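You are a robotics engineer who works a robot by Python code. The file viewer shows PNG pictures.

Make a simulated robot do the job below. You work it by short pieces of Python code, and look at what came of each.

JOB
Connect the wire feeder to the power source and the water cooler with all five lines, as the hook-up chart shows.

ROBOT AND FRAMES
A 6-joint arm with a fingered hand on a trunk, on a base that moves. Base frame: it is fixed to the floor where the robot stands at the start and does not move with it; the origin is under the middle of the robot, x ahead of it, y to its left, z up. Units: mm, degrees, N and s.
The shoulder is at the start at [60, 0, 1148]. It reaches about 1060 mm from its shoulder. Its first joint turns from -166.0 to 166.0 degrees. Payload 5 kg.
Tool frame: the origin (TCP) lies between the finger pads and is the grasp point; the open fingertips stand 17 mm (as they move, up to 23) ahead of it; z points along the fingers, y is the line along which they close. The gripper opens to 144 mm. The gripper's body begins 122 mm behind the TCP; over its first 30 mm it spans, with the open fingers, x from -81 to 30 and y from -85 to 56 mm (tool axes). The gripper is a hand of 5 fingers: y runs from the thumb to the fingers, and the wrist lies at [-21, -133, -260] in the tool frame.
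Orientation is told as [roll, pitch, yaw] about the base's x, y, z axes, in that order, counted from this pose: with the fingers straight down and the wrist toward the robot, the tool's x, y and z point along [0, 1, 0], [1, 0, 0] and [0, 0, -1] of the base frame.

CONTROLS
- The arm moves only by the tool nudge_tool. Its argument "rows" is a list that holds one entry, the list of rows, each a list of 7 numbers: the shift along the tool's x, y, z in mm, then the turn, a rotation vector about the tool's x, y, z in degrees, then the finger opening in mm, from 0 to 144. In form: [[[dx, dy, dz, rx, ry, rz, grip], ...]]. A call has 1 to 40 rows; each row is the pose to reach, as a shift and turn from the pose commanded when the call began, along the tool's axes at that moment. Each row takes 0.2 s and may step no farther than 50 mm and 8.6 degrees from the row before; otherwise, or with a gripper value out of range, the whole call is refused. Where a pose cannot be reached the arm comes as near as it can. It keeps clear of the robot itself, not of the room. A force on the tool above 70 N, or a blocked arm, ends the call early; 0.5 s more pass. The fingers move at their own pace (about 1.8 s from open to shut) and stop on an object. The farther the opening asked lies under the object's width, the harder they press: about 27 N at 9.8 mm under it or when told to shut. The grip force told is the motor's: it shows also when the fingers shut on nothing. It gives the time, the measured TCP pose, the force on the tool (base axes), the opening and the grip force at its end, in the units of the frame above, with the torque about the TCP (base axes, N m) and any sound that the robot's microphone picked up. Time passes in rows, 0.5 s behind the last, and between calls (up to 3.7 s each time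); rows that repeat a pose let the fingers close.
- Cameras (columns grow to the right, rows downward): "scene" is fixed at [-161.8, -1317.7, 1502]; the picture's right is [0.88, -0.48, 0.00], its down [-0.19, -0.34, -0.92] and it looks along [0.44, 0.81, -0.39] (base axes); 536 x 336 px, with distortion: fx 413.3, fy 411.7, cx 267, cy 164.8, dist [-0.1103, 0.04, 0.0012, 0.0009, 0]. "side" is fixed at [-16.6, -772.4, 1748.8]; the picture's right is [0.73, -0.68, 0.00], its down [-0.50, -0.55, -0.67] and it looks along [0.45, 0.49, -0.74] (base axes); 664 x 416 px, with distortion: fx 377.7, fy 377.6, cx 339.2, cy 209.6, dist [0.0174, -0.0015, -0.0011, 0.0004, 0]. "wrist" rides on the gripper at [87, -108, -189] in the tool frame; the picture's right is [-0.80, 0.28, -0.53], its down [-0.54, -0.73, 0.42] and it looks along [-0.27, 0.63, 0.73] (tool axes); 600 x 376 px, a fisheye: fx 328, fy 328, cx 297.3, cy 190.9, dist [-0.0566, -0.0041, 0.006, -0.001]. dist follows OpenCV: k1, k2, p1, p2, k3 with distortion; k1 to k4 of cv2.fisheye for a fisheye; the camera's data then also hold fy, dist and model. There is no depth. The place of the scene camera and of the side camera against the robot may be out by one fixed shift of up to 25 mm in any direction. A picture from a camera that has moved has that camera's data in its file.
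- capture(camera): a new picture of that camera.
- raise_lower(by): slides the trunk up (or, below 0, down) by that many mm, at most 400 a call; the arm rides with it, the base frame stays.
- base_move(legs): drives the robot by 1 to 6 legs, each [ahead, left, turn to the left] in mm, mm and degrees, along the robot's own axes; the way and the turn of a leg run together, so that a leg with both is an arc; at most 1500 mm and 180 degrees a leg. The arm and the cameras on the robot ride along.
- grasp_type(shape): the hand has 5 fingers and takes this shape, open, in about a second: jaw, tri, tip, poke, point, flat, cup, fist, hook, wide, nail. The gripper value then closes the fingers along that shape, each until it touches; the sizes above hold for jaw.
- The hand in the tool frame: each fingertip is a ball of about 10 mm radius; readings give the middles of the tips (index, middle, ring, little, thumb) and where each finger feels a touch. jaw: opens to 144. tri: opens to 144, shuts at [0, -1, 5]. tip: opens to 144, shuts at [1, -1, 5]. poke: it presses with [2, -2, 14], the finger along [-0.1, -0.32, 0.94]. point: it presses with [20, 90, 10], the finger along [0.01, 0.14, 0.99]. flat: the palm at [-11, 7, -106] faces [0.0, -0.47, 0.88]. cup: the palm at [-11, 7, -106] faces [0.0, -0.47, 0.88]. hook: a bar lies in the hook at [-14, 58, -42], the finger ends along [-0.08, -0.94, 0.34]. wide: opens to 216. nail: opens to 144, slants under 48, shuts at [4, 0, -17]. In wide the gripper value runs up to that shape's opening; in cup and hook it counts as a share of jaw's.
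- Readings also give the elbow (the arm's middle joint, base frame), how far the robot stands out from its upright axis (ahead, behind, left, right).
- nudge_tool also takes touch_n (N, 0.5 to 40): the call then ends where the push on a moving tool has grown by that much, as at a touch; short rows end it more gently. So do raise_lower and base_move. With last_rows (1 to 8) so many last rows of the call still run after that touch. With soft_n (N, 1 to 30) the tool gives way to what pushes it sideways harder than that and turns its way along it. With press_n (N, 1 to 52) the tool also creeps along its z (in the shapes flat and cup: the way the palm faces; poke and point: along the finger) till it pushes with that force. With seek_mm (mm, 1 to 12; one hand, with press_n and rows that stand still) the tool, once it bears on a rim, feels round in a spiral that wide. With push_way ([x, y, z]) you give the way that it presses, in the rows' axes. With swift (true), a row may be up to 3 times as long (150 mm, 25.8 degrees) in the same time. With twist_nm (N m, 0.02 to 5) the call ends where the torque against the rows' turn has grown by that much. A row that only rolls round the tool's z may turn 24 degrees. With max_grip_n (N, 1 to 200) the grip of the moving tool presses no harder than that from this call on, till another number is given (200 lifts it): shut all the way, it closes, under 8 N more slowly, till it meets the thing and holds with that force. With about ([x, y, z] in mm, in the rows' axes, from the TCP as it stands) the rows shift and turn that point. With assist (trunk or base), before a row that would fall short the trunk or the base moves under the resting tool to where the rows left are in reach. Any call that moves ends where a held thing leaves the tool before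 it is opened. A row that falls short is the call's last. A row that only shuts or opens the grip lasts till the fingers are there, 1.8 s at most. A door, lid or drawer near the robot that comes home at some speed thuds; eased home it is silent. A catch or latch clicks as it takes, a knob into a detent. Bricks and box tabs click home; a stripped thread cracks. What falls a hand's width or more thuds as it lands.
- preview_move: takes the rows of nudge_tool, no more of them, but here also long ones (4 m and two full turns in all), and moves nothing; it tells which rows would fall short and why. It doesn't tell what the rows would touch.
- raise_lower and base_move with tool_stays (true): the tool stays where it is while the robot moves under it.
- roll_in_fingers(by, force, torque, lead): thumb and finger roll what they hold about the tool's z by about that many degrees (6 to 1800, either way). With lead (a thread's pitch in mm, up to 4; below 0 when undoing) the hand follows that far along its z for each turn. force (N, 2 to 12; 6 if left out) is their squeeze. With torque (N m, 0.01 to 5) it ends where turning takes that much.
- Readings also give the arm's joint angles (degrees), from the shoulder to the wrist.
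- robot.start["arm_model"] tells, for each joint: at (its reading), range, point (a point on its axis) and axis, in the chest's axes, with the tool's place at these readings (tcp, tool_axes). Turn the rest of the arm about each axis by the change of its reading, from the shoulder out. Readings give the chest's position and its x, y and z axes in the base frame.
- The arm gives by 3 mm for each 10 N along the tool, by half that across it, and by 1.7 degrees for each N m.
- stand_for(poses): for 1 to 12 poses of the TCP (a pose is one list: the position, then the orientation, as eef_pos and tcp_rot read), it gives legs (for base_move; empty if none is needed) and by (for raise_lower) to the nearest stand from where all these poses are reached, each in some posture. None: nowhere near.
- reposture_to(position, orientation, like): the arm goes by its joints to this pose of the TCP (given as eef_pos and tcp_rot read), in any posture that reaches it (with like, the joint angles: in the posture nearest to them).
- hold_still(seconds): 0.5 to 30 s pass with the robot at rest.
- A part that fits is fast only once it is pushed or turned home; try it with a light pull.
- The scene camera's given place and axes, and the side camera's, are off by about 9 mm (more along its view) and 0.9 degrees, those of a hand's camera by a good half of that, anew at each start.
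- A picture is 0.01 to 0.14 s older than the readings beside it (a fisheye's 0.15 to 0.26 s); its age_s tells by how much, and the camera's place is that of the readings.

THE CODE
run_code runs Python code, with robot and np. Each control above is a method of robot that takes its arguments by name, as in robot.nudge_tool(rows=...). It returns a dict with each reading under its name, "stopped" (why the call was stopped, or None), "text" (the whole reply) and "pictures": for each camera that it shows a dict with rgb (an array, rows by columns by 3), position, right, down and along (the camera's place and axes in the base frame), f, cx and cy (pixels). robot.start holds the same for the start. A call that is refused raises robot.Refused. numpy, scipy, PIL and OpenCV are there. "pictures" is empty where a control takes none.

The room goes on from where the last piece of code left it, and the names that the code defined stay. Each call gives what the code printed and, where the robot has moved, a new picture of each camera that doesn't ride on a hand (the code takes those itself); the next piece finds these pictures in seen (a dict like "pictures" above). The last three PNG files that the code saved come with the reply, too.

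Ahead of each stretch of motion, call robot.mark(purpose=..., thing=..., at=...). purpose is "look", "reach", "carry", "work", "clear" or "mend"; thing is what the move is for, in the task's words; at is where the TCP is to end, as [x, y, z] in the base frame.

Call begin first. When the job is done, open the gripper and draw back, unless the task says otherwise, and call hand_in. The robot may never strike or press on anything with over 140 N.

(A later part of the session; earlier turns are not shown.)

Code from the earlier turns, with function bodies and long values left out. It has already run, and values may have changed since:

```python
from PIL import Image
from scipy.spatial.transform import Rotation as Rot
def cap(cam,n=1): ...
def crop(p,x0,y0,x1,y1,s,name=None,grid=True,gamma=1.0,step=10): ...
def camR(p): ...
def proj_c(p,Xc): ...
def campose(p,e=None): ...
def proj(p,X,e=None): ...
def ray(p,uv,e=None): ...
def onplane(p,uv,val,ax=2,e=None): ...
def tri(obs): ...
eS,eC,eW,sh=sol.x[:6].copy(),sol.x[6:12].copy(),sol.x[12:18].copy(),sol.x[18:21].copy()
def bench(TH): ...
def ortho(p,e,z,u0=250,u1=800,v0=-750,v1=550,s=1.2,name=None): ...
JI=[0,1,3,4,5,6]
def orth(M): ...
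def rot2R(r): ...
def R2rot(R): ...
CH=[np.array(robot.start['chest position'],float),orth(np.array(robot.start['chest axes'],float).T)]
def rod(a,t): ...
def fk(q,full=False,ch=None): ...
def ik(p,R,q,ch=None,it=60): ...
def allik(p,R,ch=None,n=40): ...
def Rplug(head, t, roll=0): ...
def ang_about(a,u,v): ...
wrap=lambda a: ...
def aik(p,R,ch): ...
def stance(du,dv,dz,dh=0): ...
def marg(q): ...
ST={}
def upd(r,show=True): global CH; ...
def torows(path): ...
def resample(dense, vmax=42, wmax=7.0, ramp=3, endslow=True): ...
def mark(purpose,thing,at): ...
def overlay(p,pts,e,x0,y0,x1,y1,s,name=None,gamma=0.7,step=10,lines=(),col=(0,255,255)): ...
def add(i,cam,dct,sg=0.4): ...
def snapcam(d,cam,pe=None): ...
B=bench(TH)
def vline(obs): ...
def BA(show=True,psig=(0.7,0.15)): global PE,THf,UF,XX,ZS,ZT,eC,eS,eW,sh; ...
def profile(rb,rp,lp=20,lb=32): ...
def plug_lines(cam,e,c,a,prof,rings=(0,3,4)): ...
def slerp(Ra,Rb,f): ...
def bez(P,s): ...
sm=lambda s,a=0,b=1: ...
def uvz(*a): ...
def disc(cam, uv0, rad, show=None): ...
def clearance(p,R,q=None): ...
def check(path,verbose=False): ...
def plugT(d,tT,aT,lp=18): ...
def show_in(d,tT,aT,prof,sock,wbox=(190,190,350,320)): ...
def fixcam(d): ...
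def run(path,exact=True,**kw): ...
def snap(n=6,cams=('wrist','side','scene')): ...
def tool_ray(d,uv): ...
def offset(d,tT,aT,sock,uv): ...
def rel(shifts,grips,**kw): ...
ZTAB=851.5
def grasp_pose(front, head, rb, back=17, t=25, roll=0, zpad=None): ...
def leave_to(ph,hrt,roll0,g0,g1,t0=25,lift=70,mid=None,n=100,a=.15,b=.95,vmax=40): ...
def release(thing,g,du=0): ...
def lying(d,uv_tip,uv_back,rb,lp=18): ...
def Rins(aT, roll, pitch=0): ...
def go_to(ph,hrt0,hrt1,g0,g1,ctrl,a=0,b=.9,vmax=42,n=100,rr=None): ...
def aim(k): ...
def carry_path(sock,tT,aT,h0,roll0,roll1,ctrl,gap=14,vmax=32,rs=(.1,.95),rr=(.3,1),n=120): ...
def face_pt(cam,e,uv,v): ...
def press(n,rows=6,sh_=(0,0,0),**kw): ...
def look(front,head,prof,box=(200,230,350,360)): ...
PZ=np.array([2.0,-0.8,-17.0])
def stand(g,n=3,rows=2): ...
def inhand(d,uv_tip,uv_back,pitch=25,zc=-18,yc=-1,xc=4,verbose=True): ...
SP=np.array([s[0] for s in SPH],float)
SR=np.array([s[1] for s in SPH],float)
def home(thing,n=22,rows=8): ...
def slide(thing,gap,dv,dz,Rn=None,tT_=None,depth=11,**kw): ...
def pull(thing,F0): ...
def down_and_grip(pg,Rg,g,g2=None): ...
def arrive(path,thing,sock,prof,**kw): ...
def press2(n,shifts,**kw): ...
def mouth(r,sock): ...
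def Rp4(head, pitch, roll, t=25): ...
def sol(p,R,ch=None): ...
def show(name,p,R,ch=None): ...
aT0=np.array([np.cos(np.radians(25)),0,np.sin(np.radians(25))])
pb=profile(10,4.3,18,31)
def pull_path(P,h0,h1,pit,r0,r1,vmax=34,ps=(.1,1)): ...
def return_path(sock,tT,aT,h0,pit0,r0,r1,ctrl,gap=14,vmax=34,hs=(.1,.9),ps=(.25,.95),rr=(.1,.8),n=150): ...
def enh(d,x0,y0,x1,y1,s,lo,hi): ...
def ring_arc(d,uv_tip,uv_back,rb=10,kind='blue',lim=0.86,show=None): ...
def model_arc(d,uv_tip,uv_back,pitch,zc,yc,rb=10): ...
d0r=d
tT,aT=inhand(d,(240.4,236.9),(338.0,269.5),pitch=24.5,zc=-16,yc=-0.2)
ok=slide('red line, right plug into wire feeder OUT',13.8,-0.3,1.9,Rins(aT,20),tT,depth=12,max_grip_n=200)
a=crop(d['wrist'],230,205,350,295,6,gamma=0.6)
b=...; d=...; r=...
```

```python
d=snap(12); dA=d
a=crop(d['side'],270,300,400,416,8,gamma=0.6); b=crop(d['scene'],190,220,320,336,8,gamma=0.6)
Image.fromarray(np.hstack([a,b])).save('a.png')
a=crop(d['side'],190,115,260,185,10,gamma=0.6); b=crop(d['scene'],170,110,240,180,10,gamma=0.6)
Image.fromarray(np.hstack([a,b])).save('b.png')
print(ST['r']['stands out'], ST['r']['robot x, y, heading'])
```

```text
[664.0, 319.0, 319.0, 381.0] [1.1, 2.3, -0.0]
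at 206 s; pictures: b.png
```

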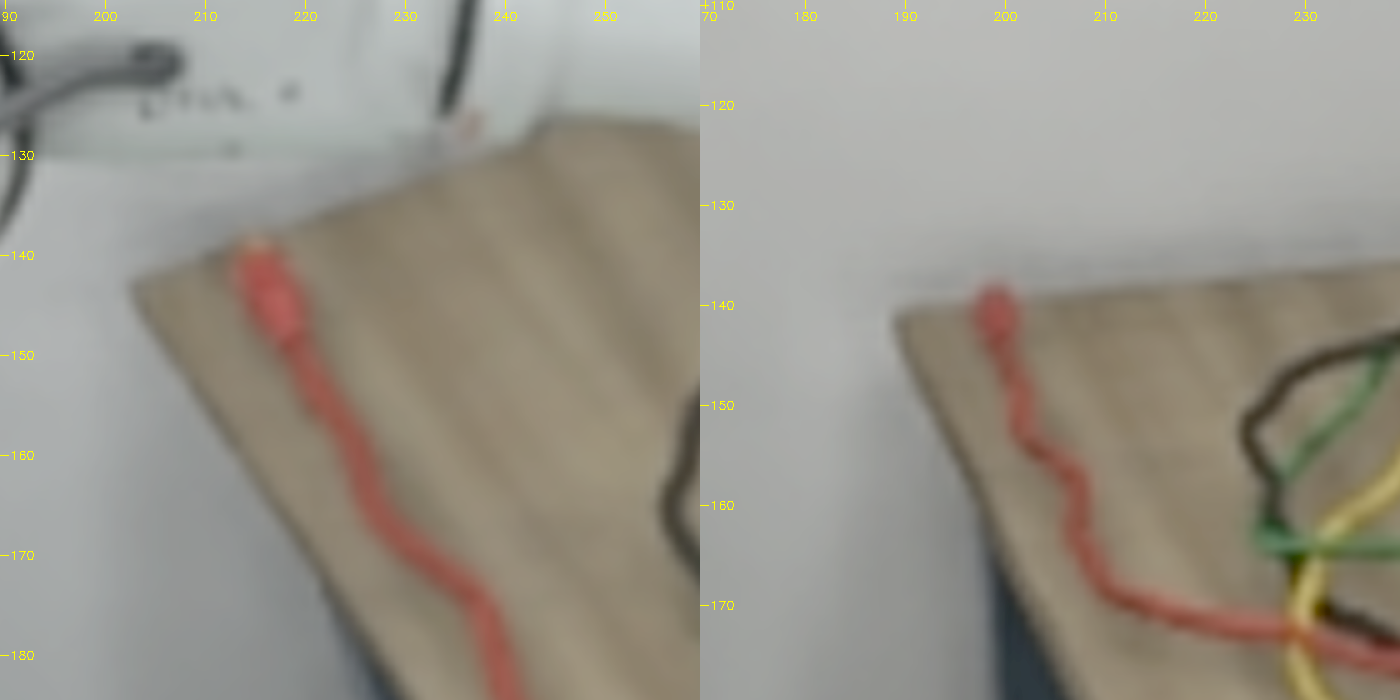

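```python
a=crop(d['side'],290,300,380,416,7,gamma=0.6); b=crop(d['scene'],205,220,295,336,7,gamma=0.6)
Image.fromarray(np.hstack([a,b])).save('a.png')
from scipy import ndimage as ni
def trace(im,y0,y1,x0,x1):
    im=im.astype(float); s=im[...,2]-im[...,0]; out=[]
    for y in range(y0,y1):
        w=np.clip(s[y,x0:x1]-0.5*s[y,x0:x1].max(),0,None)
        if s[y,x0:x1].max()>35: out.append(((w*np.arange(x0,x1)).sum()/w.sum(),y))
    return np.array(out)
ts=trace(d['side']['rgb'],280,416,305,440); tc=trace(d['scene']['rgb'],222,336,220,320)
o1,v1=ray(d['side'],ts,eS); o2,v2=ray(d['scene'],tc,eC)
for j in range(0,len(v2),6):
    n=np.cross(v1,v2[j]); dist=np.abs(((o2-o1)@n.T)/np.linalg.norm(n,axis=1)); i=np.argmin(dist)
    lam=np.linalg.lstsq(np.c_[v1[i],-v2[j]],o2-o1,rcond=None)[0]; print(tc[j].round(),ts[i].round(),((o1+lam[0]*v1[i])@B).round(),dist[i].round(1))
for z in(550,500,450,400): print(z,onplane(d['side'],[(323,408)],z,e=eS)@B)
print(onplane(d['side'],[(215.3,140),(218,148.5),(203,143)],ZTAB+10,e=eS)@B, onplane(d['side'],[(203,143),(243,127.5)],ZTAB,e=eS)@B)
```

```text
[312. 222.] [398. 287.] [ 501. -454.  904.] 1.5
[293. 228.] [382. 301.] [ 445. -461.  901.] 2.6
[271. 234.] [360. 314.] [ 383. -454.  889.] 0.3
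[263. 240.] [353. 324.] [ 358. -462.  880.] 0.0
[255. 246.] [346. 333.] [ 333. -467.  869.] 0.8
[247. 252.] [339. 340.] [ 313. -467.  854.] 1.2
[243. 258.] [335. 347.] [ 299. -471.  841.] 0.3
[241. 264.] [334. 353.] [ 292. -477.  827.] 0.7
[240. 270.] [333. 357.] [ 289. -479.  810.] 0.8
[238. 276.] [331. 362.] [ 282. -482.  794.] 0.5
[237. 282.] [331. 367.] [ 277. -486.  778.] 0.3
[236. 288.] [330. 371.] [ 274. -488.  760.] 0.3
[233. 294.] [328. 374.] [ 269. -485.  739.] 1.3
[231. 300.] [326. 378.] [ 262. -484.  718.] 1.0
[230. 306.] [324. 380.] [ 259. -479.  694.] 1.3
[227. 312.] [321. 383.] [ 251. -472.  668.] 0.5
[227. 318.] [320. 385.] [ 250. -469.  643.] 0.5
[228. 324.] [320. 385.] [ 255. -460.  610.] 0.2
[228. 330.] [321. 387.] [ 257. -458.  585.] 0.0
550 [[ 236.79 -500.22  550.  ]]
500 [[ 242.27 -488.58  500.  ]]
450 [[ 247.75 -476.93  450.  ]]
400 [[ 253.23 -465.29  400.  ]]
[[355.51 420.9  861.5 ]
 [344.96 368.31 861.5 ]
 [311.21 428.94 861.5 ]] [[313.55 442.72 851.5 ]
 [477.53 449.55 851.5 ]]
at 206 s; pictures: a.png
```

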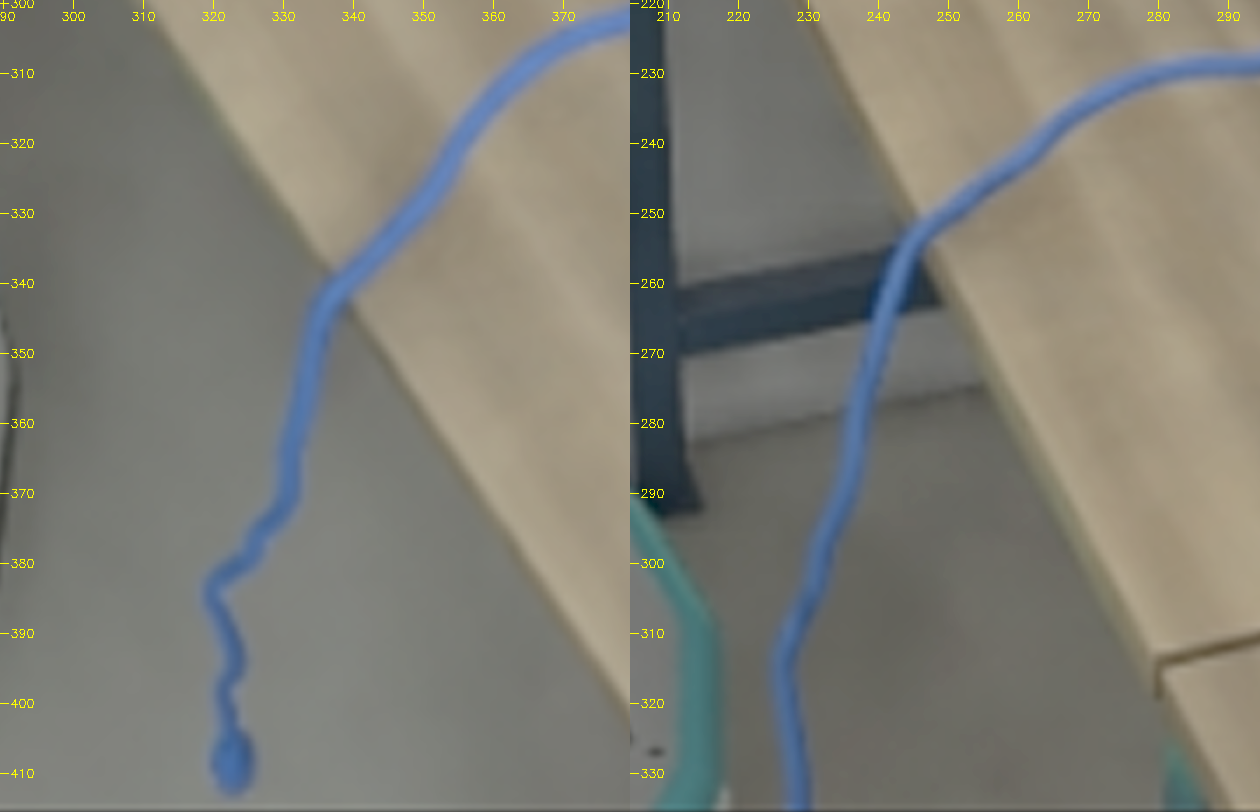

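```python
Pb=uvz(248,-477,457)
def hang_pose(P,h,pitch=-90,roll=0):
    R=Rp4(h,pitch,roll); return P-R@PZ,R
for dz in(0,-150,-300):
    ch=[CH[0]+[0,0,dz],CH[1]]; print('dz',dz)
    for h in(60,90,110,130,150,170,190,210):
        p,R=hang_pose(Pb,h); s=aik(p,R,ch)
        if not s: print(h,'none'); continue
        _,_,J,_=fk(s[0],True,ch)
        print(h,s[0][JI].round(),s[1][JI].round()[3:],'elbow',(J[2]@B).round(),'wrist',(J[4]@B).round())
```

```text
dz 0
60 [ 63.  77. 116. 175.  99.  82.] [ 56. -99. -38.] elbow [ 273. -273.  989.] wrist [ 239. -228.  581.]
90 [ 88.  77. 118. 122. 101.  67.] [   4. -101.  -50.] elbow [ 130. -337.  987.] wrist [ 116. -266.  581.]
110 [101.  77. 111.  95.  88.  73.] [-33. -88. -56.] elbow [  52. -342.  993.] wrist [  51. -325.  581.]
130 [106.  77. 100.  68.  83.  85.] [-64. -83. -47.] elbow [  19. -341.  989.] wrist [  11. -401.  581.]
150 [106.  81.  84.  42.  90.  94.] [-85. -90. -33.] elbow [  18. -342.  967.] wrist [  -1. -487.  581.]
170 [103.  88.  64.  18. 106.  95.] [ -95. -106.  -18.] elbow [  35. -344.  924.] wrist [  18. -571.  581.]
190 [ 99. 100.  36.  -9. 132.  85.] [ -92. -132.    2.] elbow [  63. -331.  849.] wrist [  64. -644.  581.]
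210 none
dz -150
60 [ 63.  50. 135. 180.  90.  82.] [ 52. -90. -45.] elbow [ 239. -228.  993.] wrist [ 239. -228.  581.]
90 [ 88.  51. 137. 125.  92.  75.] [ -0. -92. -51.] elbow [ 119. -282.  993.] wrist [ 116. -266.  581.]
110 [101.  51. 130.  95.  84.  81.] [-37. -84. -51.] elbow [  53. -288.  992.] wrist [  51. -325.  581.]
130 [106.  53. 117.  66.  83.  92.] [-66. -83. -40.] elbow [  25. -294.  979.] wrist [  11. -401.  581.]
150 [106.  58. 101.  40.  92.  98.] [-85. -92. -27.] elbow [  22. -308.  952.] wrist [  -1. -487.  581.]
170 [104.  65.  84.  17. 108.  96.] [ -94. -108.  -14.] elbow [  37. -326.  912.] wrist [  18. -571.  581.]
190 [ 99.  74.  64.  -8. 130.  85.] [ -94. -130.   -1.] elbow [  63. -340.  859.] wrist [  64. -644.  581.]
210 [ 94.  85.  41. -52. 170.  50.] [ -72. -170.   30.] elbow [  97. -344.  790.] wrist [ 132. -697.  581.]
dz -300
60 [  63.   20.  146. -168.   67.   80.] [ 49. -67. -64.] elbow [ 155. -114.  968.] wrist [ 239. -228.  581.]
90 [ 88.  19. 148. 129.  69.  94.] [-13. -69. -48.] elbow [  91. -136.  971.] wrist [ 116. -266.  581.]
110 [101.  23. 140.  91.  74. 103.] [-48. -74. -36.] elbow [  57. -162.  960.] wrist [  51. -325.  581.]
130 [106.  29. 126.  60.  84. 108.] [-71. -84. -24.] elbow [  37. -196.  937.] wrist [  11. -401.  581.]
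150 [106.  38. 110.  35.  99. 107.] [-84. -99. -13.] elbow [  31. -234.  905.] wrist [  -1. -487.  581.]
170 [104.  46.  92.  12. 117.  99.] [ -89. -117.   -2.] elbow [  41. -272.  864.] wrist [  18. -571.  581.]
190 [ 99.  56.  74. -14. 141.  83.] [ -85. -141.   12.] elbow [  63. -304.  814.] wrist [  64. -644.  581.]
210 none
at 206 s; pictures: none, as the robot has not moved
```

```python
from scipy.interpolate import PchipInterpolator as PC
def keypath(keys,n=160):
    # keys: (u,v,z of the pinch, head, pitch, roll)
    K=np.array(keys,float); s=np.r_[0,np.cumsum(np.linalg.norm(np.diff(K,axis=0)*[1,1,1,4,4,4],axis=1))]; f=PC(s/s[-1],K)
    out=[]
    for x in np.linspace(0,1,n):
        k=f(x); R=Rp4(*k[3:6]); out.append((uvz(*k[:3])-R@PZ,R,0))
    return out
def trackq(dense,q0,ch=None,every=10,pr=True):
    q=np.array(q0,float); Q=[]
    for i,(p,R,g) in enumerate(dense):
        s=aik(p,R,ch or CH)
        if not s: print('none at',i,(p@B).round()); return None
        c=s[0].copy(); c+=360*np.round((q-c)/360); q=c; Q.append(q)
        if pr and (i%every==0 or i==len(dense)-1): print('  ',(p@B).round(),q[JI].round())
    Q=np.array(Q); print('   range',Q[:,JI].min(0).round(),Q[:,JI].max(0).round(),'travel',np.abs(np.diff(Q[:,JI],axis=0)).sum(0).round()); return Q
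for h0 in(150,130):
    keys=[(248,-477,457,h0,-90,0),(215,-470,700,h0-15,-70,0),(260,-430,950,95,-35,0),(420,-340,1030,55,-5,5),(580,-265,980,12,0,16),(665,-256,926,0,0,20)]
    dense=keypath(keys); print(h0); Q=trackq(dense,aik(*dense[0][:2],CH)[0])
```

```text
150
   [ 262. -484.  452.] [106.  81.  84.  42.  90.  94.]
   [ 245. -484.  527.] [107.  66.  97.  43.  85. 102.]
   [ 233. -483.  598.] [107.  51. 108.  44.  81. 112.]
   [ 226. -480.  666.] [106.  38. 115.  44.  77. 127.]
   [ 225. -476.  731.] [104.  25. 119.  42.  74. 146.]
   [ 230. -469.  797.] [100.  14. 120.  38.  72. 170.]
   [ 239. -458.  860.] [ 96.   6. 117.  31.  72. 196.]
   [ 252. -444.  911.] [ 93.   1. 113.  24.  74. 220.]
   [ 270. -427.  946.] [ 89.  -0. 109.  19.  76. 240.]
   [ 307. -402.  976.] [ 85.  -1. 105.  15.  79. 261.]
   [ 359. -371. 1001.] [ 79.  -2. 104.  14.  78. 283.]
   [ 412. -342. 1013.] [ 72.  -4. 105.  15.  71. 305.]
   [ 459. -315. 1009.] [ 63.  -6. 108.  12.  61. 332.]
   [ 508. -288.  995.] [ 53.  -6. 110.   1.  52. 364.]
   [ 559. -266.  975.] [ 44.  -2. 108. -11.  49. 396.]
   [ 615. -256.  948.] [ 37.   5. 103. -21.  50. 418.]
   [ 670. -251.  910.] [ 33.  15.  96. -26.  50. 432.]
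   range [ 33.  -7.  84. -26.  49.  94.] [107.  81. 120.  44.  90. 432.] travel [ 75. 109.  71.  74.  56. 338.]
130
   [ 259. -489.  452.] [106.  77. 100.  68.  83.  85.]
   [ 241. -489.  523.] [107.  63. 112.  71.  78.  92.]
   [ 229. -487.  593.] [106.  48. 122.  73.  72. 105.]
   [ 223. -484.  660.] [105.  33. 128.  71.  66. 123.]
   [ 222. -479.  727.] [102.  19. 130.  64.  60. 148.]
   [ 228. -470.  798.] [ 99.   8. 127.  50.  59. 178.]
   [ 239. -457.  866.] [ 95.   2. 120.  34.  65. 205.]
   [ 254. -441.  919.] [ 92.   0. 113.  23.  73. 225.]
   [ 276. -423.  952.] [ 89.   0. 108.  17.  78. 242.]
   [ 316. -396.  981.] [ 84.  -0. 104.  14.  80. 263.]
   [ 367. -366. 1003.] [ 78.  -1. 103.  15.  78. 285.]
   [ 417. -339. 1013.] [ 71.  -4. 105.  15.  70. 308.]
   [ 464. -313. 1008.] [ 62.  -6. 108.  11.  60. 335.]
   [ 512. -286.  994.] [ 53.  -6. 110.   1.  52. 367.]
   [ 562. -265.  974.] [ 44.  -2. 108. -12.  49. 397.]
   [ 616. -255.  947.] [ 37.   6. 103. -21.  50. 418.]
   [ 670. -251.  910.] [ 33.  15.  96. -26.  50. 432.]
   range [ 33.  -7.  96. -26.  49.  85.] [107.  77. 130.  73.  83. 432.] travel [ 74. 105.  76. 105.  78. 347.]
at 206 s; pictures: none, as the robot has not moved
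```

```python
def q7(a): return np.array([a[0],a[1],0,a[2],a[3],a[4],a[5]],float)
def jpath(keys,n=160,g=0):
    K=np.array([q7(k) if len(k)==6 else k for k in keys],float); s=np.r_[0,np.cumsum(np.linalg.norm(np.diff(K,axis=0),axis=1))]; f=PC(s/s[-1],K)
    Q=f(np.linspace(0,1,n)); return [(*fk(q),g) for q in Q],Q
def qsign(dense):
    q=Rot.from_matrix(dense[0][1]).as_quat(); q=q*np.sign(q[np.argmax(np.abs(q))])
    for p,R,g in dense[1:]:
        x=Rot.from_matrix(R).as_quat(); q=x*np.sign(x@q)
    return q.round(2)
def slab(p,R,q):
    P=(p+SP@R.T); _,_,J,_=fk(q,True); P=np.vstack([P]+[J[4]+(J[3]-J[4])*f for f in(.25,.5,.75,1)]+[J[2]]); Rr=np.r_[SR,[48]*4,70]; P=P@B
    lo,hi=np.array([312,-1500,770]),np.array([960,445,852]); return (np.linalg.norm(np.maximum(0,np.maximum(lo-P,P-hi)),axis=1)-Rr).min()
def report(dense,Q,every=10):
    for i in list(range(0,len(Q),every))+[len(Q)-1]:
        p,R,_=dense[i]; a=R@aT0@B; z=R[:,2]@B
        print((p@B).round(),Q[i][JI].round(),'nose h %4.0f p %4.0f'%(np.degrees(np.arctan2(a[1],a[0])),np.degrees(np.arcsin(a[2]))),'fing',z.round(1),'slab %d'%slab(p,R,Q[i]),{k:int(v) for k,v in clearance(p,R,Q[i]).items() if v<60 and k!='table'})
keys=[(248,-477,457,150,-90,0),(215,-470,700,135,-70,0),(260,-430,950,95,-35,0),(420,-340,1030,55,-5,5),(580,-265,980,12,0,16),(665,-256,926,0,0,20)]
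nat=keypath(keys); print('natural',qsign(nat))
s0=aik(*nat[0][:2],CH); qe=aik(*nat[-1][:2],CH)[0]
dense,Q=jpath([s0[1],(104,40,112,-75,-72,-20),(92,-2,122,-55,-25,10),(62,-8,112,-35,25,50),qe]); print('neg',qsign(dense)); report(dense,Q)
dense,Q=jpath([s0[0],(104,40,112,40,85,94),(92,0,112,25,75,90),(62,-5,108,-5,60,80),qe]); print('pos',qsign(dense)); report(dense,Q)
```

```text
natural [ 0.96 -0.11  0.23 -0.15]
neg [ 0.96 -0.11  0.23 -0.15]
code119:16: RuntimeWarning: invalid value encountered in arcsin
  print((p@B).round(),Q[i][JI].round(),'nose h %4.0f p %4.0f'%(np.degrees(np.arctan2(a[1],a[0])),np.degrees(np.arcsin(a[2]))),'fing',z.round(1),'slab %d'%slab(p,R,Q[i]),{k:int(v) for k,v in clearance(p,R,Q[i]).items() if v<60 and k!='table'})
[ 262. -485.  452.] [106.  81.  84. -85. -90. -33.] nose h  114 p  nan fing [ 0.8 -0.5 -0.4] slab 215 {}
[ 258. -513.  525.] [106.  68.  94. -82. -86. -30.] nose h  157 p  -87 fing [ 0.7 -0.5 -0.5] slab 142 {}
[ 253. -534.  592.] [105.  56. 104. -80. -81. -26.] nose h  150 p  -84 fing [ 0.6 -0.6 -0.5] slab 77 {}
[ 245. -560.  657.] [104.  44. 110. -76. -75. -22.] nose h  148 p  -82 fing [ 0.5 -0.7 -0.5] slab 30 {}
[ 234. -597.  731.] [103.  34. 114. -73. -68. -17.] nose h  148 p  -82 fing [ 0.4 -0.8 -0.5] slab 25 {}
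[ 222. -628.  818.] [101.  22. 117. -69. -58. -11.] nose h  135 p  -84 fing [ 0.2 -0.8 -0.5] slab 38 {}
[ 211. -642.  903.] [ 99.  11. 120. -64. -47.  -5.] nose h   76 p  -85 fing [ 0.  -0.9 -0.5] slab 74 {}
[ 206. -639.  968.] [ 96.   3. 121. -60. -36.   3.] nose h   29 p  -78 fing [-0.1 -0.8 -0.5] slab 139 {}
[ 208. -629.  996.] [ 92.  -2. 122. -55. -25.  10.] nose h   19 p  -67 fing [-0.1 -0.8 -0.6] slab 168 {}
[ 228. -617. 1004.] [ 87.  -4. 121. -51. -14.  18.] nose h   15 p  -54 fing [-0.1 -0.7 -0.7] slab 171 {}
[ 269. -596. 1017.] [ 81.  -6. 120. -46.  -3.  27.] nose h   12 p  -39 fing [-0.  -0.6 -0.8] slab 164 {}
[ 326. -565. 1032.] [ 74.  -7. 117. -41.   9.  36.] nose h    9 p  -25 fing [ 0.1 -0.4 -0.9] slab 172 {}
[ 391. -522. 1047.] [ 67.  -8. 114. -37.  19.  45.] nose h    6 p  -12 fing [ 0.3 -0.3 -0.9] slab 192 {}
[ 457. -470. 1056.] [ 59.  -8. 111. -34.  28.  53.] nose h    4 p   -2 fing [ 0.4 -0.2 -0.9] slab 205 {}
[ 532. -411. 1030.] [ 51.  -3. 107. -31.  37.  60.] nose h    2 p    4 fing [ 0.5 -0.  -0.9] slab 183 {}
[ 609. -336.  975.] [ 42.   6. 101. -28.  44.  67.] nose h    0 p    4 fing [ 0.5  0.2 -0.9] slab 123 {}
[ 670. -251.  910.] [ 33.  15.  96. -26.  50.  72.] nose h   -0 p    0 fing [ 0.4  0.3 -0.9] slab 57 {'feeder': 27, 'cooler': 57}
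pos [-0.96  0.11 -0.23  0.15]
[ 263. -484.  452.] [106.  81.  84.  42.  90.  94.] nose h  141 p  nan fing [ 0.8 -0.5 -0.4] slab 215 {}
[ 264. -472.  506.] [106.  71.  94.  42.  89.  94.] nose h  169 p  -90 fing [ 0.8 -0.4 -0.4] slab 163 {}
[ 267. -459.  560.] [106.  62. 102.  42.  88.  94.] nose h -135 p  -88 fing [ 0.8 -0.4 -0.4] slab 114 {}
[ 269. -457.  615.] [105.  52. 109.  41.  87.  94.] nose h -117 p  -84 fing [ 0.8 -0.4 -0.4] slab 72 {}
[ 270. -475.  678.] [104.  43. 112.  40.  85.  94.] nose h -109 p  -76 fing [ 0.8 -0.5 -0.4] slab 37 {}
[ 273. -508.  761.] [103.  32. 112.  39.  84.  94.] nose h -104 p  -64 fing [ 0.8 -0.5 -0.3] slab 28 {}
[ 286. -523.  861.] [100.  19. 112.  35.  81.  93.] nose h -101 p  -48 fing [ 0.8 -0.5 -0.3] slab 28 {}
[ 305. -514.  949.] [ 97.   7. 112.  31.  78.  92.] nose h  -97 p  -33 fing [ 0.9 -0.5 -0.2] slab 64 {}
[ 325. -495.  993.] [ 93.   0. 112.  26.  75.  90.] nose h  -92 p  -22 fing [ 0.9 -0.4 -0.2] slab 95 {}
[ 350. -475.  996.] [ 87.  -2. 112.  20.  72.  88.] nose h  -86 p  -15 fing [ 0.9 -0.3 -0.3] slab 96 {}
[ 385. -449.  998.] [ 80.  -3. 111.  12.  68.  86.] nose h  -76 p   -6 fing [ 0.9 -0.2 -0.4] slab 102 {}
[ 426. -422. 1003.] [ 71.  -5. 110.   3.  64.  83.] nose h  -63 p    1 fing [ 0.9 -0.  -0.5] slab 114 {}
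[ 469. -394. 1013.] [ 63.  -5. 108.  -4.  60.  80.] nose h  -49 p    6 fing [ 0.8  0.1 -0.6] slab 127 {}
[ 513. -365. 1014.] [ 55.  -4. 106. -10.  57.  78.] nose h  -36 p    9 fing [ 0.8  0.1 -0.6] slab 133 {}
[ 565. -335.  994.] [ 48.   1. 103. -16.  55.  76.] nose h  -23 p    8 fing [ 0.7  0.2 -0.7] slab 121 {}
[ 621. -296.  957.] [ 40.   7. 100. -22.  52.  74.] nose h  -11 p    4 fing [ 0.5  0.3 -0.8] slab 93 {}
[ 670. -251.  910.] [ 33.  15.  96. -26.  50.  72.] nose h   -0 p    0 fing [ 0.4  0.3 -0.9] slab 57 {'feeder': 27, 'cooler': 57}
at 206 s; pictures: none, as the robot has not moved
```

```python
CORD=np.array([[650,-445,922],[501,-454,904],[445,-461,901],[383,-454,889],[333,-467,869],[299,-471,841],[277,-486,778],[262,-484,718],[250,-469,643],[255,-460,590],[250,-472,520],[248,-477,420]],float)
CORD=np.vstack([np.linspace(a,b,8) for a,b in zip(CORD[:-1],CORD[1:])])
def cordgap(p,R,q):
    P=(p+SP@R.T); _,_,J,_=fk(q,True); P=np.vstack([P]+[J[4]+(J[3]-J[4])*f for f in(.25,.5,.75,1)]); Rr=np.r_[SR,[48]*4]
    return (np.linalg.norm((P@B)[:,None]-CORD[None],axis=2).min(1)-Rr).min()
def report(dense,Q,every=10):
    for i in list(range(0,len(Q),every))+[len(Q)-1]:
        p,R,_=dense[i]; a=R@aT0@B; z=R[:,2]@B
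        print((p@B).round(),Q[i][JI].round(),'nose h %4.0f p %4.0f'%(np.degrees(np.arctan2(a[1],a[0])),np.degrees(np.arcsin(np.clip(a[2],-1,1)))),'fing',z.round(1),'slab %d cord %d'%(slab(p,R,Q[i]),cordgap(p,R,Q[i])),{k:int(v) for k,v in clearance(p,R,Q[i]).items() if v<60 and k!='table'})
print('model err',(fk(ST['q'])[0]-ST['p']).round(1))
H0=120
pH,RH=hang_pose(Pb,H0); pS=pH-80*RH[:,2]; qH=aik(pH,RH,CH)[1]; qS=aik(pS,RH,CH)[1]; print(qH[JI].round(),qS[JI].round())
p0,Ra=ST['p'].copy(),ST['R'].copy(); up=-Rplug(0,0,20)[:,2]
k0=aik(p0,Ra,CH)[0]; k1=aik(p0+up*30+uvz(-5,0,0),Ra,CH)[0]; k2=aik(p0+up*75+uvz(-50,-15,0),Ra,CH)[0]
keys1=[k0,k1,k2,(70,-4,112,-38,22,45),(108,10,124,-44,-25,-10),(117,45,125,-46,-60,-42),qS]
dense,Q=jpath(keys1,200); report(dense,Q,12)
print('up')
natk=[(330,-390,1000,80,-20,0),(450,-325,1020,50,-3,6),(580,-265,975,12,0,16),(633,-256,926,0,0,20)]
nq=[aik(uvz(*k[:3])-Rp4(*k[3:])@PZ,Rp4(*k[3:]),CH)[0] for k in natk]; print([q[JI].round() for q in nq])
keys2=[qH,(103,45,128,-42,-55,-52),(98,10,135,-22,0,-80),(90,-2,122,0,50,-100)]+nq
dense2,Q2=jpath(keys2,200); print(qsign(dense2),qsign(keypath([(248,-477,457,H0,-90,0),(260,-430,950,95,-35,0)]+natk))); report(dense2,Q2,10)
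```

```text
model err [1.2 1.  0.2]
[104.  77. 106. -50. -84. -53.] [112.  71. 119. -54. -85. -60.]
[ 686. -186.  913.] [ 26.  14.  97. -32.  54.  82.] nose h   -1 p   -0 fing [ 0.4  0.3 -0.9] slab 60 cord 169 {'feeder': 11}
[ 646. -216.  977.] [ 31.   7.  96. -29.  61.  71.] nose h   -1 p   -0 fing [ 0.4  0.3 -0.9] slab 124 cord 169 {'feeder': 51}
[ 591. -292.  997.] [ 39.   3.  99. -30.  58.  63.] nose h   -0 p   -1 fing [ 0.4  0.2 -0.9] slab 147 cord 137 {}
[ 524. -392. 1010.] [ 49.  -1. 104. -32.  48.  57.] nose h   -0 p   -2 fing [ 0.4  0.1 -0.9] slab 164 cord 115 {}
[ 445. -483. 1019.] [ 60.  -3. 108. -35.  35.  52.] nose h    1 p   -5 fing [ 0.3 -0.1 -0.9] slab 170 cord 121 {}
[ 365. -546. 1019.] [ 69.  -4. 112. -38.  23.  46.] nose h    2 p  -13 fing [ 0.2 -0.3 -0.9] slab 166 cord 138 {}
[ 285. -587. 1002.] [ 78.  -3. 115. -39.  13.  37.] nose h    3 p  -22 fing [ 0.1 -0.4 -0.9] slab 149 cord 153 {}
[ 200. -615.  971.] [ 87.  -2. 118. -41.   4.  26.] nose h    5 p  -34 fing [-0.1 -0.4 -0.9] slab 159 cord 183 {}
[ 120. -630.  934.] [ 95.   1. 120. -42.  -5.  15.] nose h    9 p  -47 fing [-0.2 -0.5 -0.9] slab 189 cord 194 {}
[  55. -635.  896.] [102.   5. 123. -43. -13.   3.] nose h   16 p  -59 fing [-0.3 -0.5 -0.8] slab 202 cord 206 {}
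[  15. -638.  863.] [107.   9. 124. -44. -22.  -7.] nose h   29 p  -68 fing [-0.4 -0.6 -0.7] slab 210 cord 238 {}
[  -2. -641.  823.] [111.  14. 124. -44. -32. -17.] nose h   49 p  -75 fing [-0.4 -0.7 -0.6] slab 213 cord 228 {}
[  -7. -628.  745.] [114.  24. 125. -45. -41. -26.] nose h   78 p  -77 fing [-0.3 -0.7 -0.6] slab 219 cord 201 {}
[   9. -596.  655.] [116.  35. 125. -45. -51. -34.] nose h   97 p  -75 fing [-0.2 -0.7 -0.6] slab 216 cord 165 {}
[  48. -554.  581.] [117.  45. 125. -46. -60. -42.] nose h  107 p  -75 fing [-0.1 -0.8 -0.6] slab 200 cord 123 {}
[ 107. -513.  533.] [116.  55. 124. -48. -70. -49.] nose h  118 p  -79 fing [ 0.1 -0.8 -0.6] slab 186 cord 71 {}
[ 177. -465.  499.] [114.  65. 121. -52. -80. -56.] nose h  132 p  -85 fing [ 0.3 -0.8 -0.5] slab 182 cord 42 {}
[ 221. -428.  485.] [112.  71. 119. -54. -85. -60.] nose h  161 p  -90 fing [ 0.5 -0.8 -0.4] slab 184 cord 61 {}
up
[array([ 82.,  -1., 105.,  16.,  78., -96.]), array([ 66.,  -4., 107.,  15.,  63., -39.]), array([ 41.,   1., 107., -16.,  49.,  47.]), array([ 35.,  10., 102., -25.,  49.,  71.])]
[ 0.96 -0.11  0.23 -0.15] [ 0.96 -0.11  0.23 -0.15]
[ 257. -491.  452.] [104.  77. 106. -50. -84. -53.] nose h   46 p  -90 fing [ 0.5 -0.8 -0.4] slab 208 cord -6 {}
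[ 221. -505.  500.] [104.  62. 118. -47. -73. -52.] nose h  140 p  -81 fing [ 0.3 -0.8 -0.5] slab 162 cord -8 {}
[ 178. -514.  543.] [103.  49. 126. -43. -60. -52.] nose h  138 p  -73 fing [ 0.1 -0.8 -0.6] slab 132 cord -6 {}
[ 127. -541.  595.] [102.  38. 130. -39. -46. -54.] nose h  139 p  -68 fing [-0.1 -0.8 -0.6] slab 119 cord 38 {}
[  78. -554.  654.] [101.  27. 133. -34. -32. -61.] nose h  143 p  -62 fing [-0.3 -0.7 -0.6] slab 127 cord 82 {}
[  39. -545.  705.] [100.  17. 134. -28. -16. -71.] nose h  142 p  -55 fing [-0.5 -0.7 -0.5] slab 150 cord 116 {}
[  19. -515.  735.] [ 98.  10. 135. -22.   0. -80.] nose h  133 p  -49 fing [-0.6 -0.6 -0.6] slab 167 cord 134 {}
[  25. -487.  765.] [ 96.   4. 133. -15.  17. -88.] nose h  123 p  -45 fing [-0.6 -0.5 -0.6] slab 163 cord 135 {}
[  65. -469.  807.] [ 93.  -0. 128.  -8.  34. -96.] nose h  112 p  -42 fing [-0.6 -0.3 -0.7] slab 132 cord 117 {}
[ 137. -443.  845.] [  90.   -2.  122.    0.   50. -100.] nose h   99 p  -38 fing [-0.4 -0.2 -0.9] slab 81 cord 84 {}
[ 257. -416.  925.] [ 86.  -1. 111.  11.  70. -99.] nose h   83 p  -27 fing [-0.1 -0.  -1. ] slab 83 cord 87 {}
[ 337. -386.  983.] [ 81.  -1. 105.  16.  78. -95.] nose h   80 p  -20 fing [ 0.   0.1 -1. ] slab 138 cord 122 {}
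[ 373. -362.  987.] [ 76.  -2. 106.  16.  74. -81.] nose h   74 p  -15 fing [ 0.   0.2 -1. ] slab 142 cord 127 {}
[ 415. -340.  996.] [ 70.  -4. 107.  16.  68. -57.] nose h   60 p   -9 fing [ 0.1  0.3 -1. ] slab 150 cord 125 {}
[ 459. -317. 1004.] [ 65.  -4. 107.  15.  63. -36.] nose h   48 p   -2 fing [ 0.2  0.4 -0.9] slab 157 cord 127 {}
[ 493. -299. 1002.] [ 59.  -4. 107.  11.  59. -17.] nose h   39 p    1 fing [ 0.2  0.4 -0.9] slab 153 cord 126 {}
[ 520. -287.  992.] [ 54.  -3. 107.   4.  55.   1.] nose h   31 p    1 fing [ 0.3  0.4 -0.9] slab 142 cord 125 {}
[ 545. -279.  980.] [ 48.  -2. 107.  -4.  51.  20.] nose h   24 p   -0 fing [ 0.3  0.4 -0.9] slab 129 cord 121 {}
[ 570. -268.  967.] [ 43.  -0. 107. -13.  49.  38.] nose h   16 p   -1 fing [ 0.3  0.3 -0.9] slab 116 cord 120 {}
[ 600. -255.  948.] [ 39.   3. 106. -19.  49.  55.] nose h    8 p    0 fing [ 0.4  0.3 -0.9] slab 96 cord 122 {}
[ 638. -251.  910.] [ 35.  10. 102. -25.  49.  71.] nose h    0 p   -0 fing [ 0.4  0.3 -0.9] slab 57 cord 109 {'feeder': 59}
at 206 s; pictures: none, as the robot has not moved
```

```python
def leg1():
    p0,Ra=ST['p'].copy(),ST['R'].copy(); up=-Rplug(0,0,20)[:,2]
    k0=aik(p0,Ra,CH)[0]; k1=aik(p0+up*30+uvz(-5,0,0),Ra,CH)[0]; k2=aik(p0+up*75+uvz(-50,-15,0),Ra,CH)[0]
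    dense,Q=jpath([k0,k1,k2,(70,-4,112,-38,22,45),(103,11,126,-44,-24,-9),(114,47,126,-48,-61,-44),qS],240)
    dense=[(p,R,29+15*sm(s,.3,.8)) for (p,R,g),s in zip(dense,np.linspace(0,1,240))]
    return dense,Q,resample(dense,vmax=45,wmax=7.5)
dense,Q,path=leg1(); print(len(path),(dense[0][0]-ST['p']).round(1),min(cordgap(p,R,q) for (p,R,g),q in zip(dense,Q)))
for p,R,g in path[:5]: print(((p-ST['p'])@B).round(1))
r=robot.preview_move(rows=[torows(path)]); print(r['text']); print([k for k in r])
```

```text
36 [ 0.  0. -0.] 40.29209573297794
[ 0.1 -2.9  9.8]
[ -7.6 -11.8  30.7]
[-32.7 -25.8  57.7]
[-60.3 -54.1  74.1]
[-84.1 -90.1  81.6]
every row is in reach
fingertips at the last pose, as now bent (base frame): [[156.0, -433.0, 489.0], [118.0, -390.0, 532.0], [116.0, -392.0, 557.0], [114.0, -393.0, 575.0], [124.0, -443.0, 492.0]]
['stopped', 'text', 'every row is in reach', 'fingertips at the last pose, as now bent (base frame)', 'pictures']
at 206 s; pictures: scene, side
```

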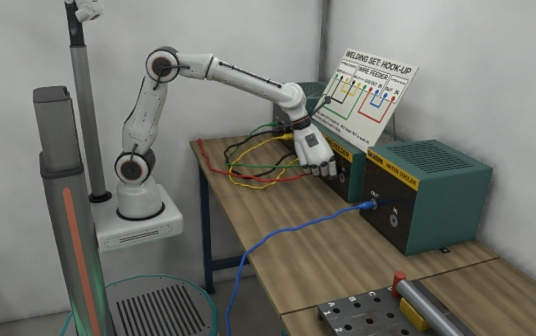

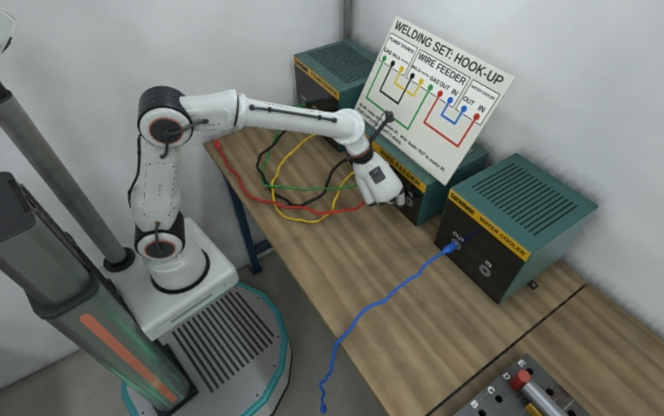

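```python
r=release('red line, right plug',29)
dense,Q,path=leg1(); t=robot.preview_move(rows=[torows(path)])['text']; assert t.startswith('every'),t
mark('mend','blue line, loose plug hanging over the bench edge: reach for it',pH)
r=run(path,exact=False)
d=snap(8); crop(d['wrist'],0,0,600,376,2,'b.png',gamma=0.7,step=50)
overlay(d['wrist'],d['p']+d['tips']@d['R'].T,eW,150,130,380,330,5,'a.png',lines=plug_lines(d['wrist'],eW,Pb+[0,0,-22],np.array([0,0,-1.]),pb),gamma=0.6)
```

```text
t 208.1 uvz [ 684.6  -185.13  913.2 ] q [ 26.  14.  97. -32.  54.  82.] F(uvz) [-0.51  0.02  0.  ] M [-0.01  0.01 -0.01] w 29.5 gf 0.1 chestz 948.1  
    {'mean force': [0.66, -0.89, 0.32], "joints allow a turn about the tool's z of": [160.0, -30.0]}
    moved [-1.15  0.49 -0.02]
t 216.3 uvz [ 217.86 -427.57  484.5 ] q [112.  71. 119. -54. -86. -60.] F(uvz) [ 0.29 -0.56  0.1 ] M [ 0.02 -0.03  0.01] w 42.4 gf 0.1 chestz 947.9  
    {"joints allow a turn about the tool's z of": [70.0, -90.0]}
    read-aim [-2.06  0.34 -1.04]
at 216 s; pictures: scene, side, b.png, a.png
```

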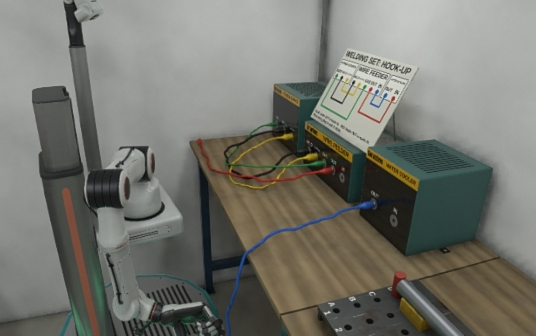

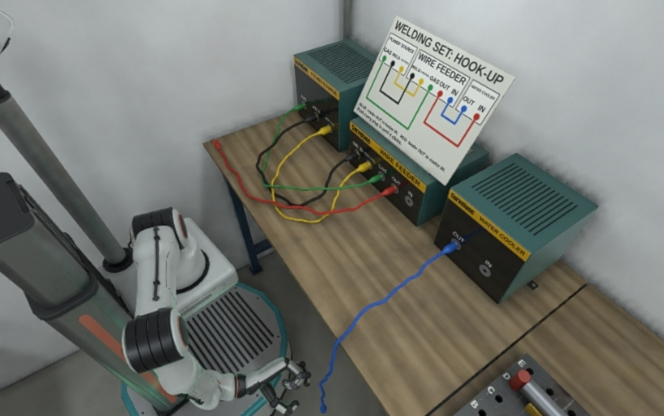

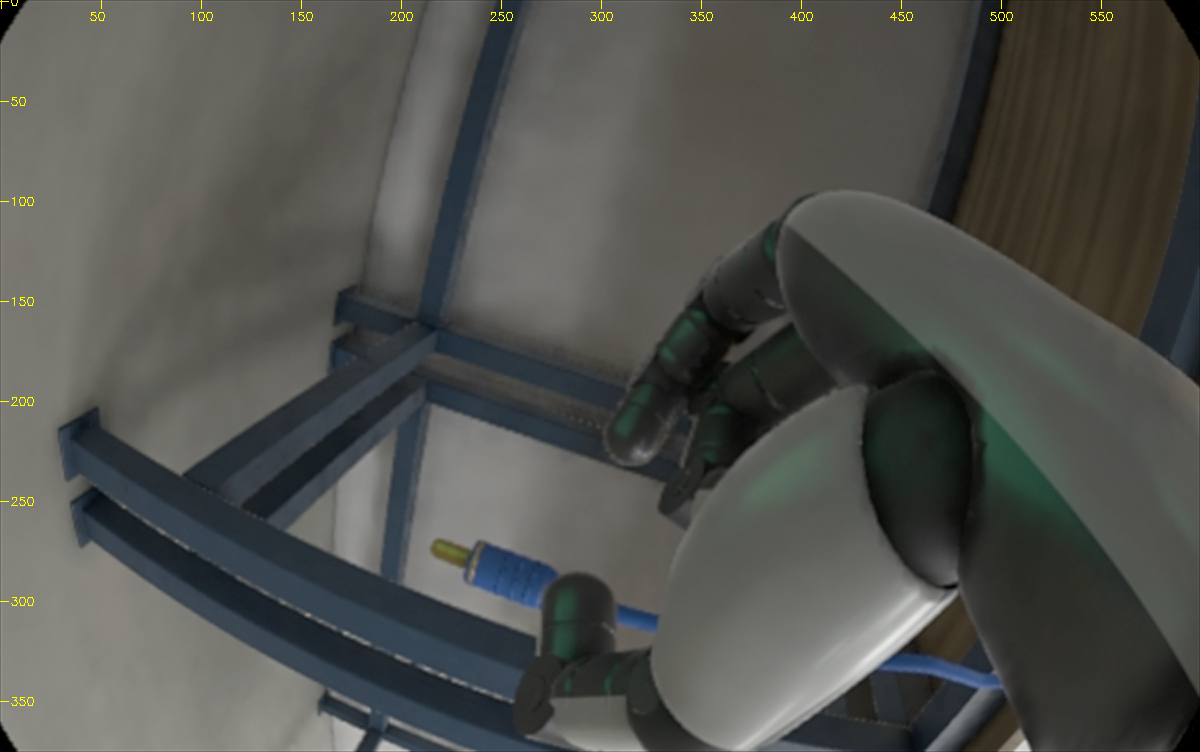

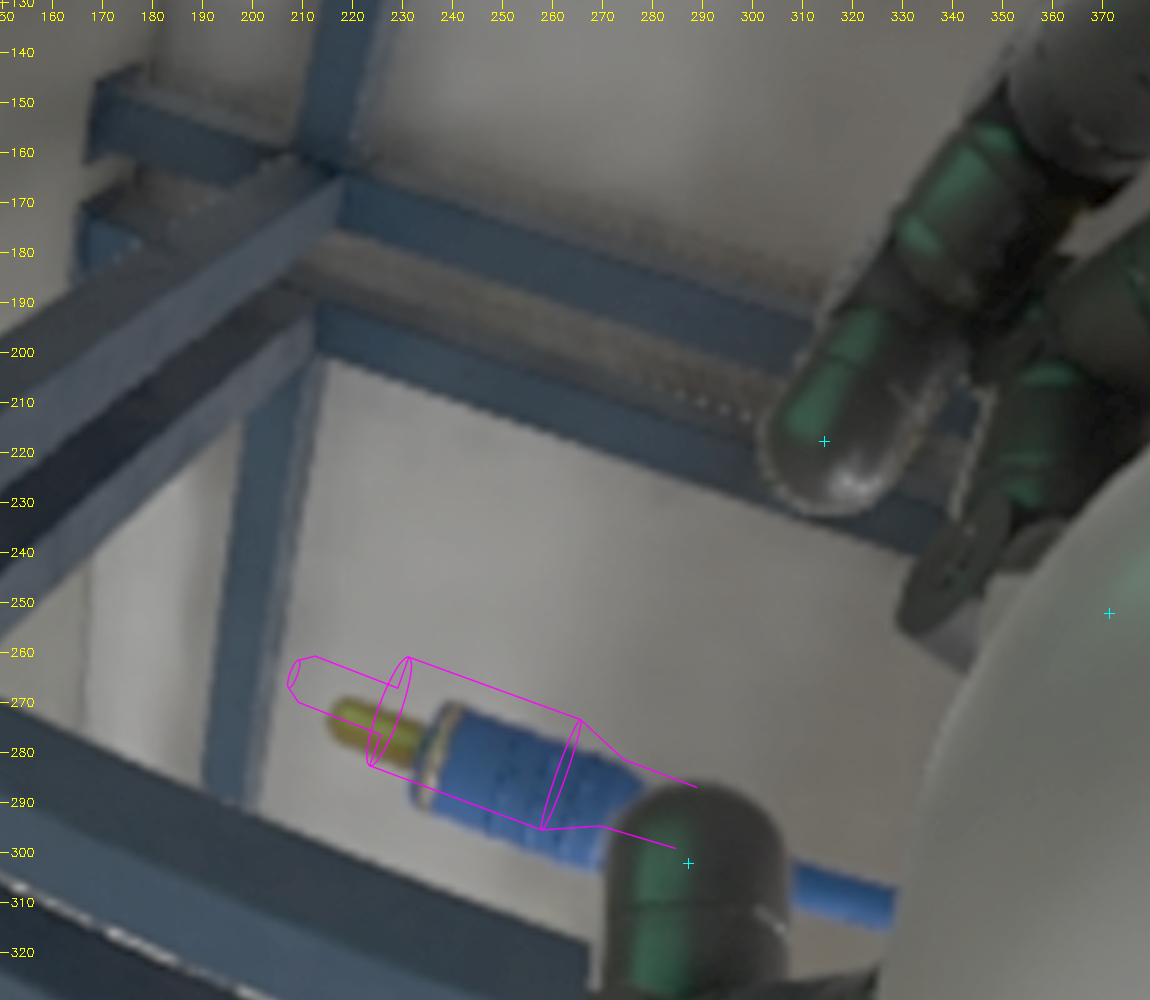

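```python
d=snap(16); dH1=d
def tri(obs):
    A=np.zeros((3,3)); b=np.zeros(3)
    for t,v in obs: M=np.eye(3)-np.outer(v,v); A+=M; b+=M@t
    X=np.linalg.solve(A,b); return X,[round(float(np.linalg.norm(np.cross(X-t,v))),1) for t,v in obs]
def rw(d,cam,uv,e):
    t,v=ray(d[cam],[uv],e); return t,v[0]
Xc,res=tri([rw(d,'wrist',(252.3,286.6),eW),rw(d,'side',(322.9,408.6),eS)]); print('body middle',Xc@B,res)
tw,vw=rw(d,'wrist',(252.3,286.6),eW); print('dist',np.linalg.norm(Xc-tw),'ray',vw@B)
ax=np.array([0,0,-1.]); 
a=overlay(d['wrist'],[],eW,205,255,335,325,9,lines=plug_lines(d['wrist'],eW,Xc+15.5*ax,ax,pb),gamma=0.6); Image.fromarray(a).save('a.png')
b=overlay(d['side'],d['p']+d['tips']@d['R'].T,eS,270,356,340,416,14,lines=plug_lines(d['side'],eS,Xc+15.5*ax,ax,pb),gamma=0.6); Image.fromarray(b).save('b.png')
crop(d['wrist'],205,255,335,325,9,'c.png',gamma=0.6)
```

```text
body middle [ 245.39 -480.55  459.17] [0.3, 0.3]
dist 276.4720513682407 ray [ 0.76 -0.64 -0.11]
at 216 s; pictures: a.png, b.png, c.png
```

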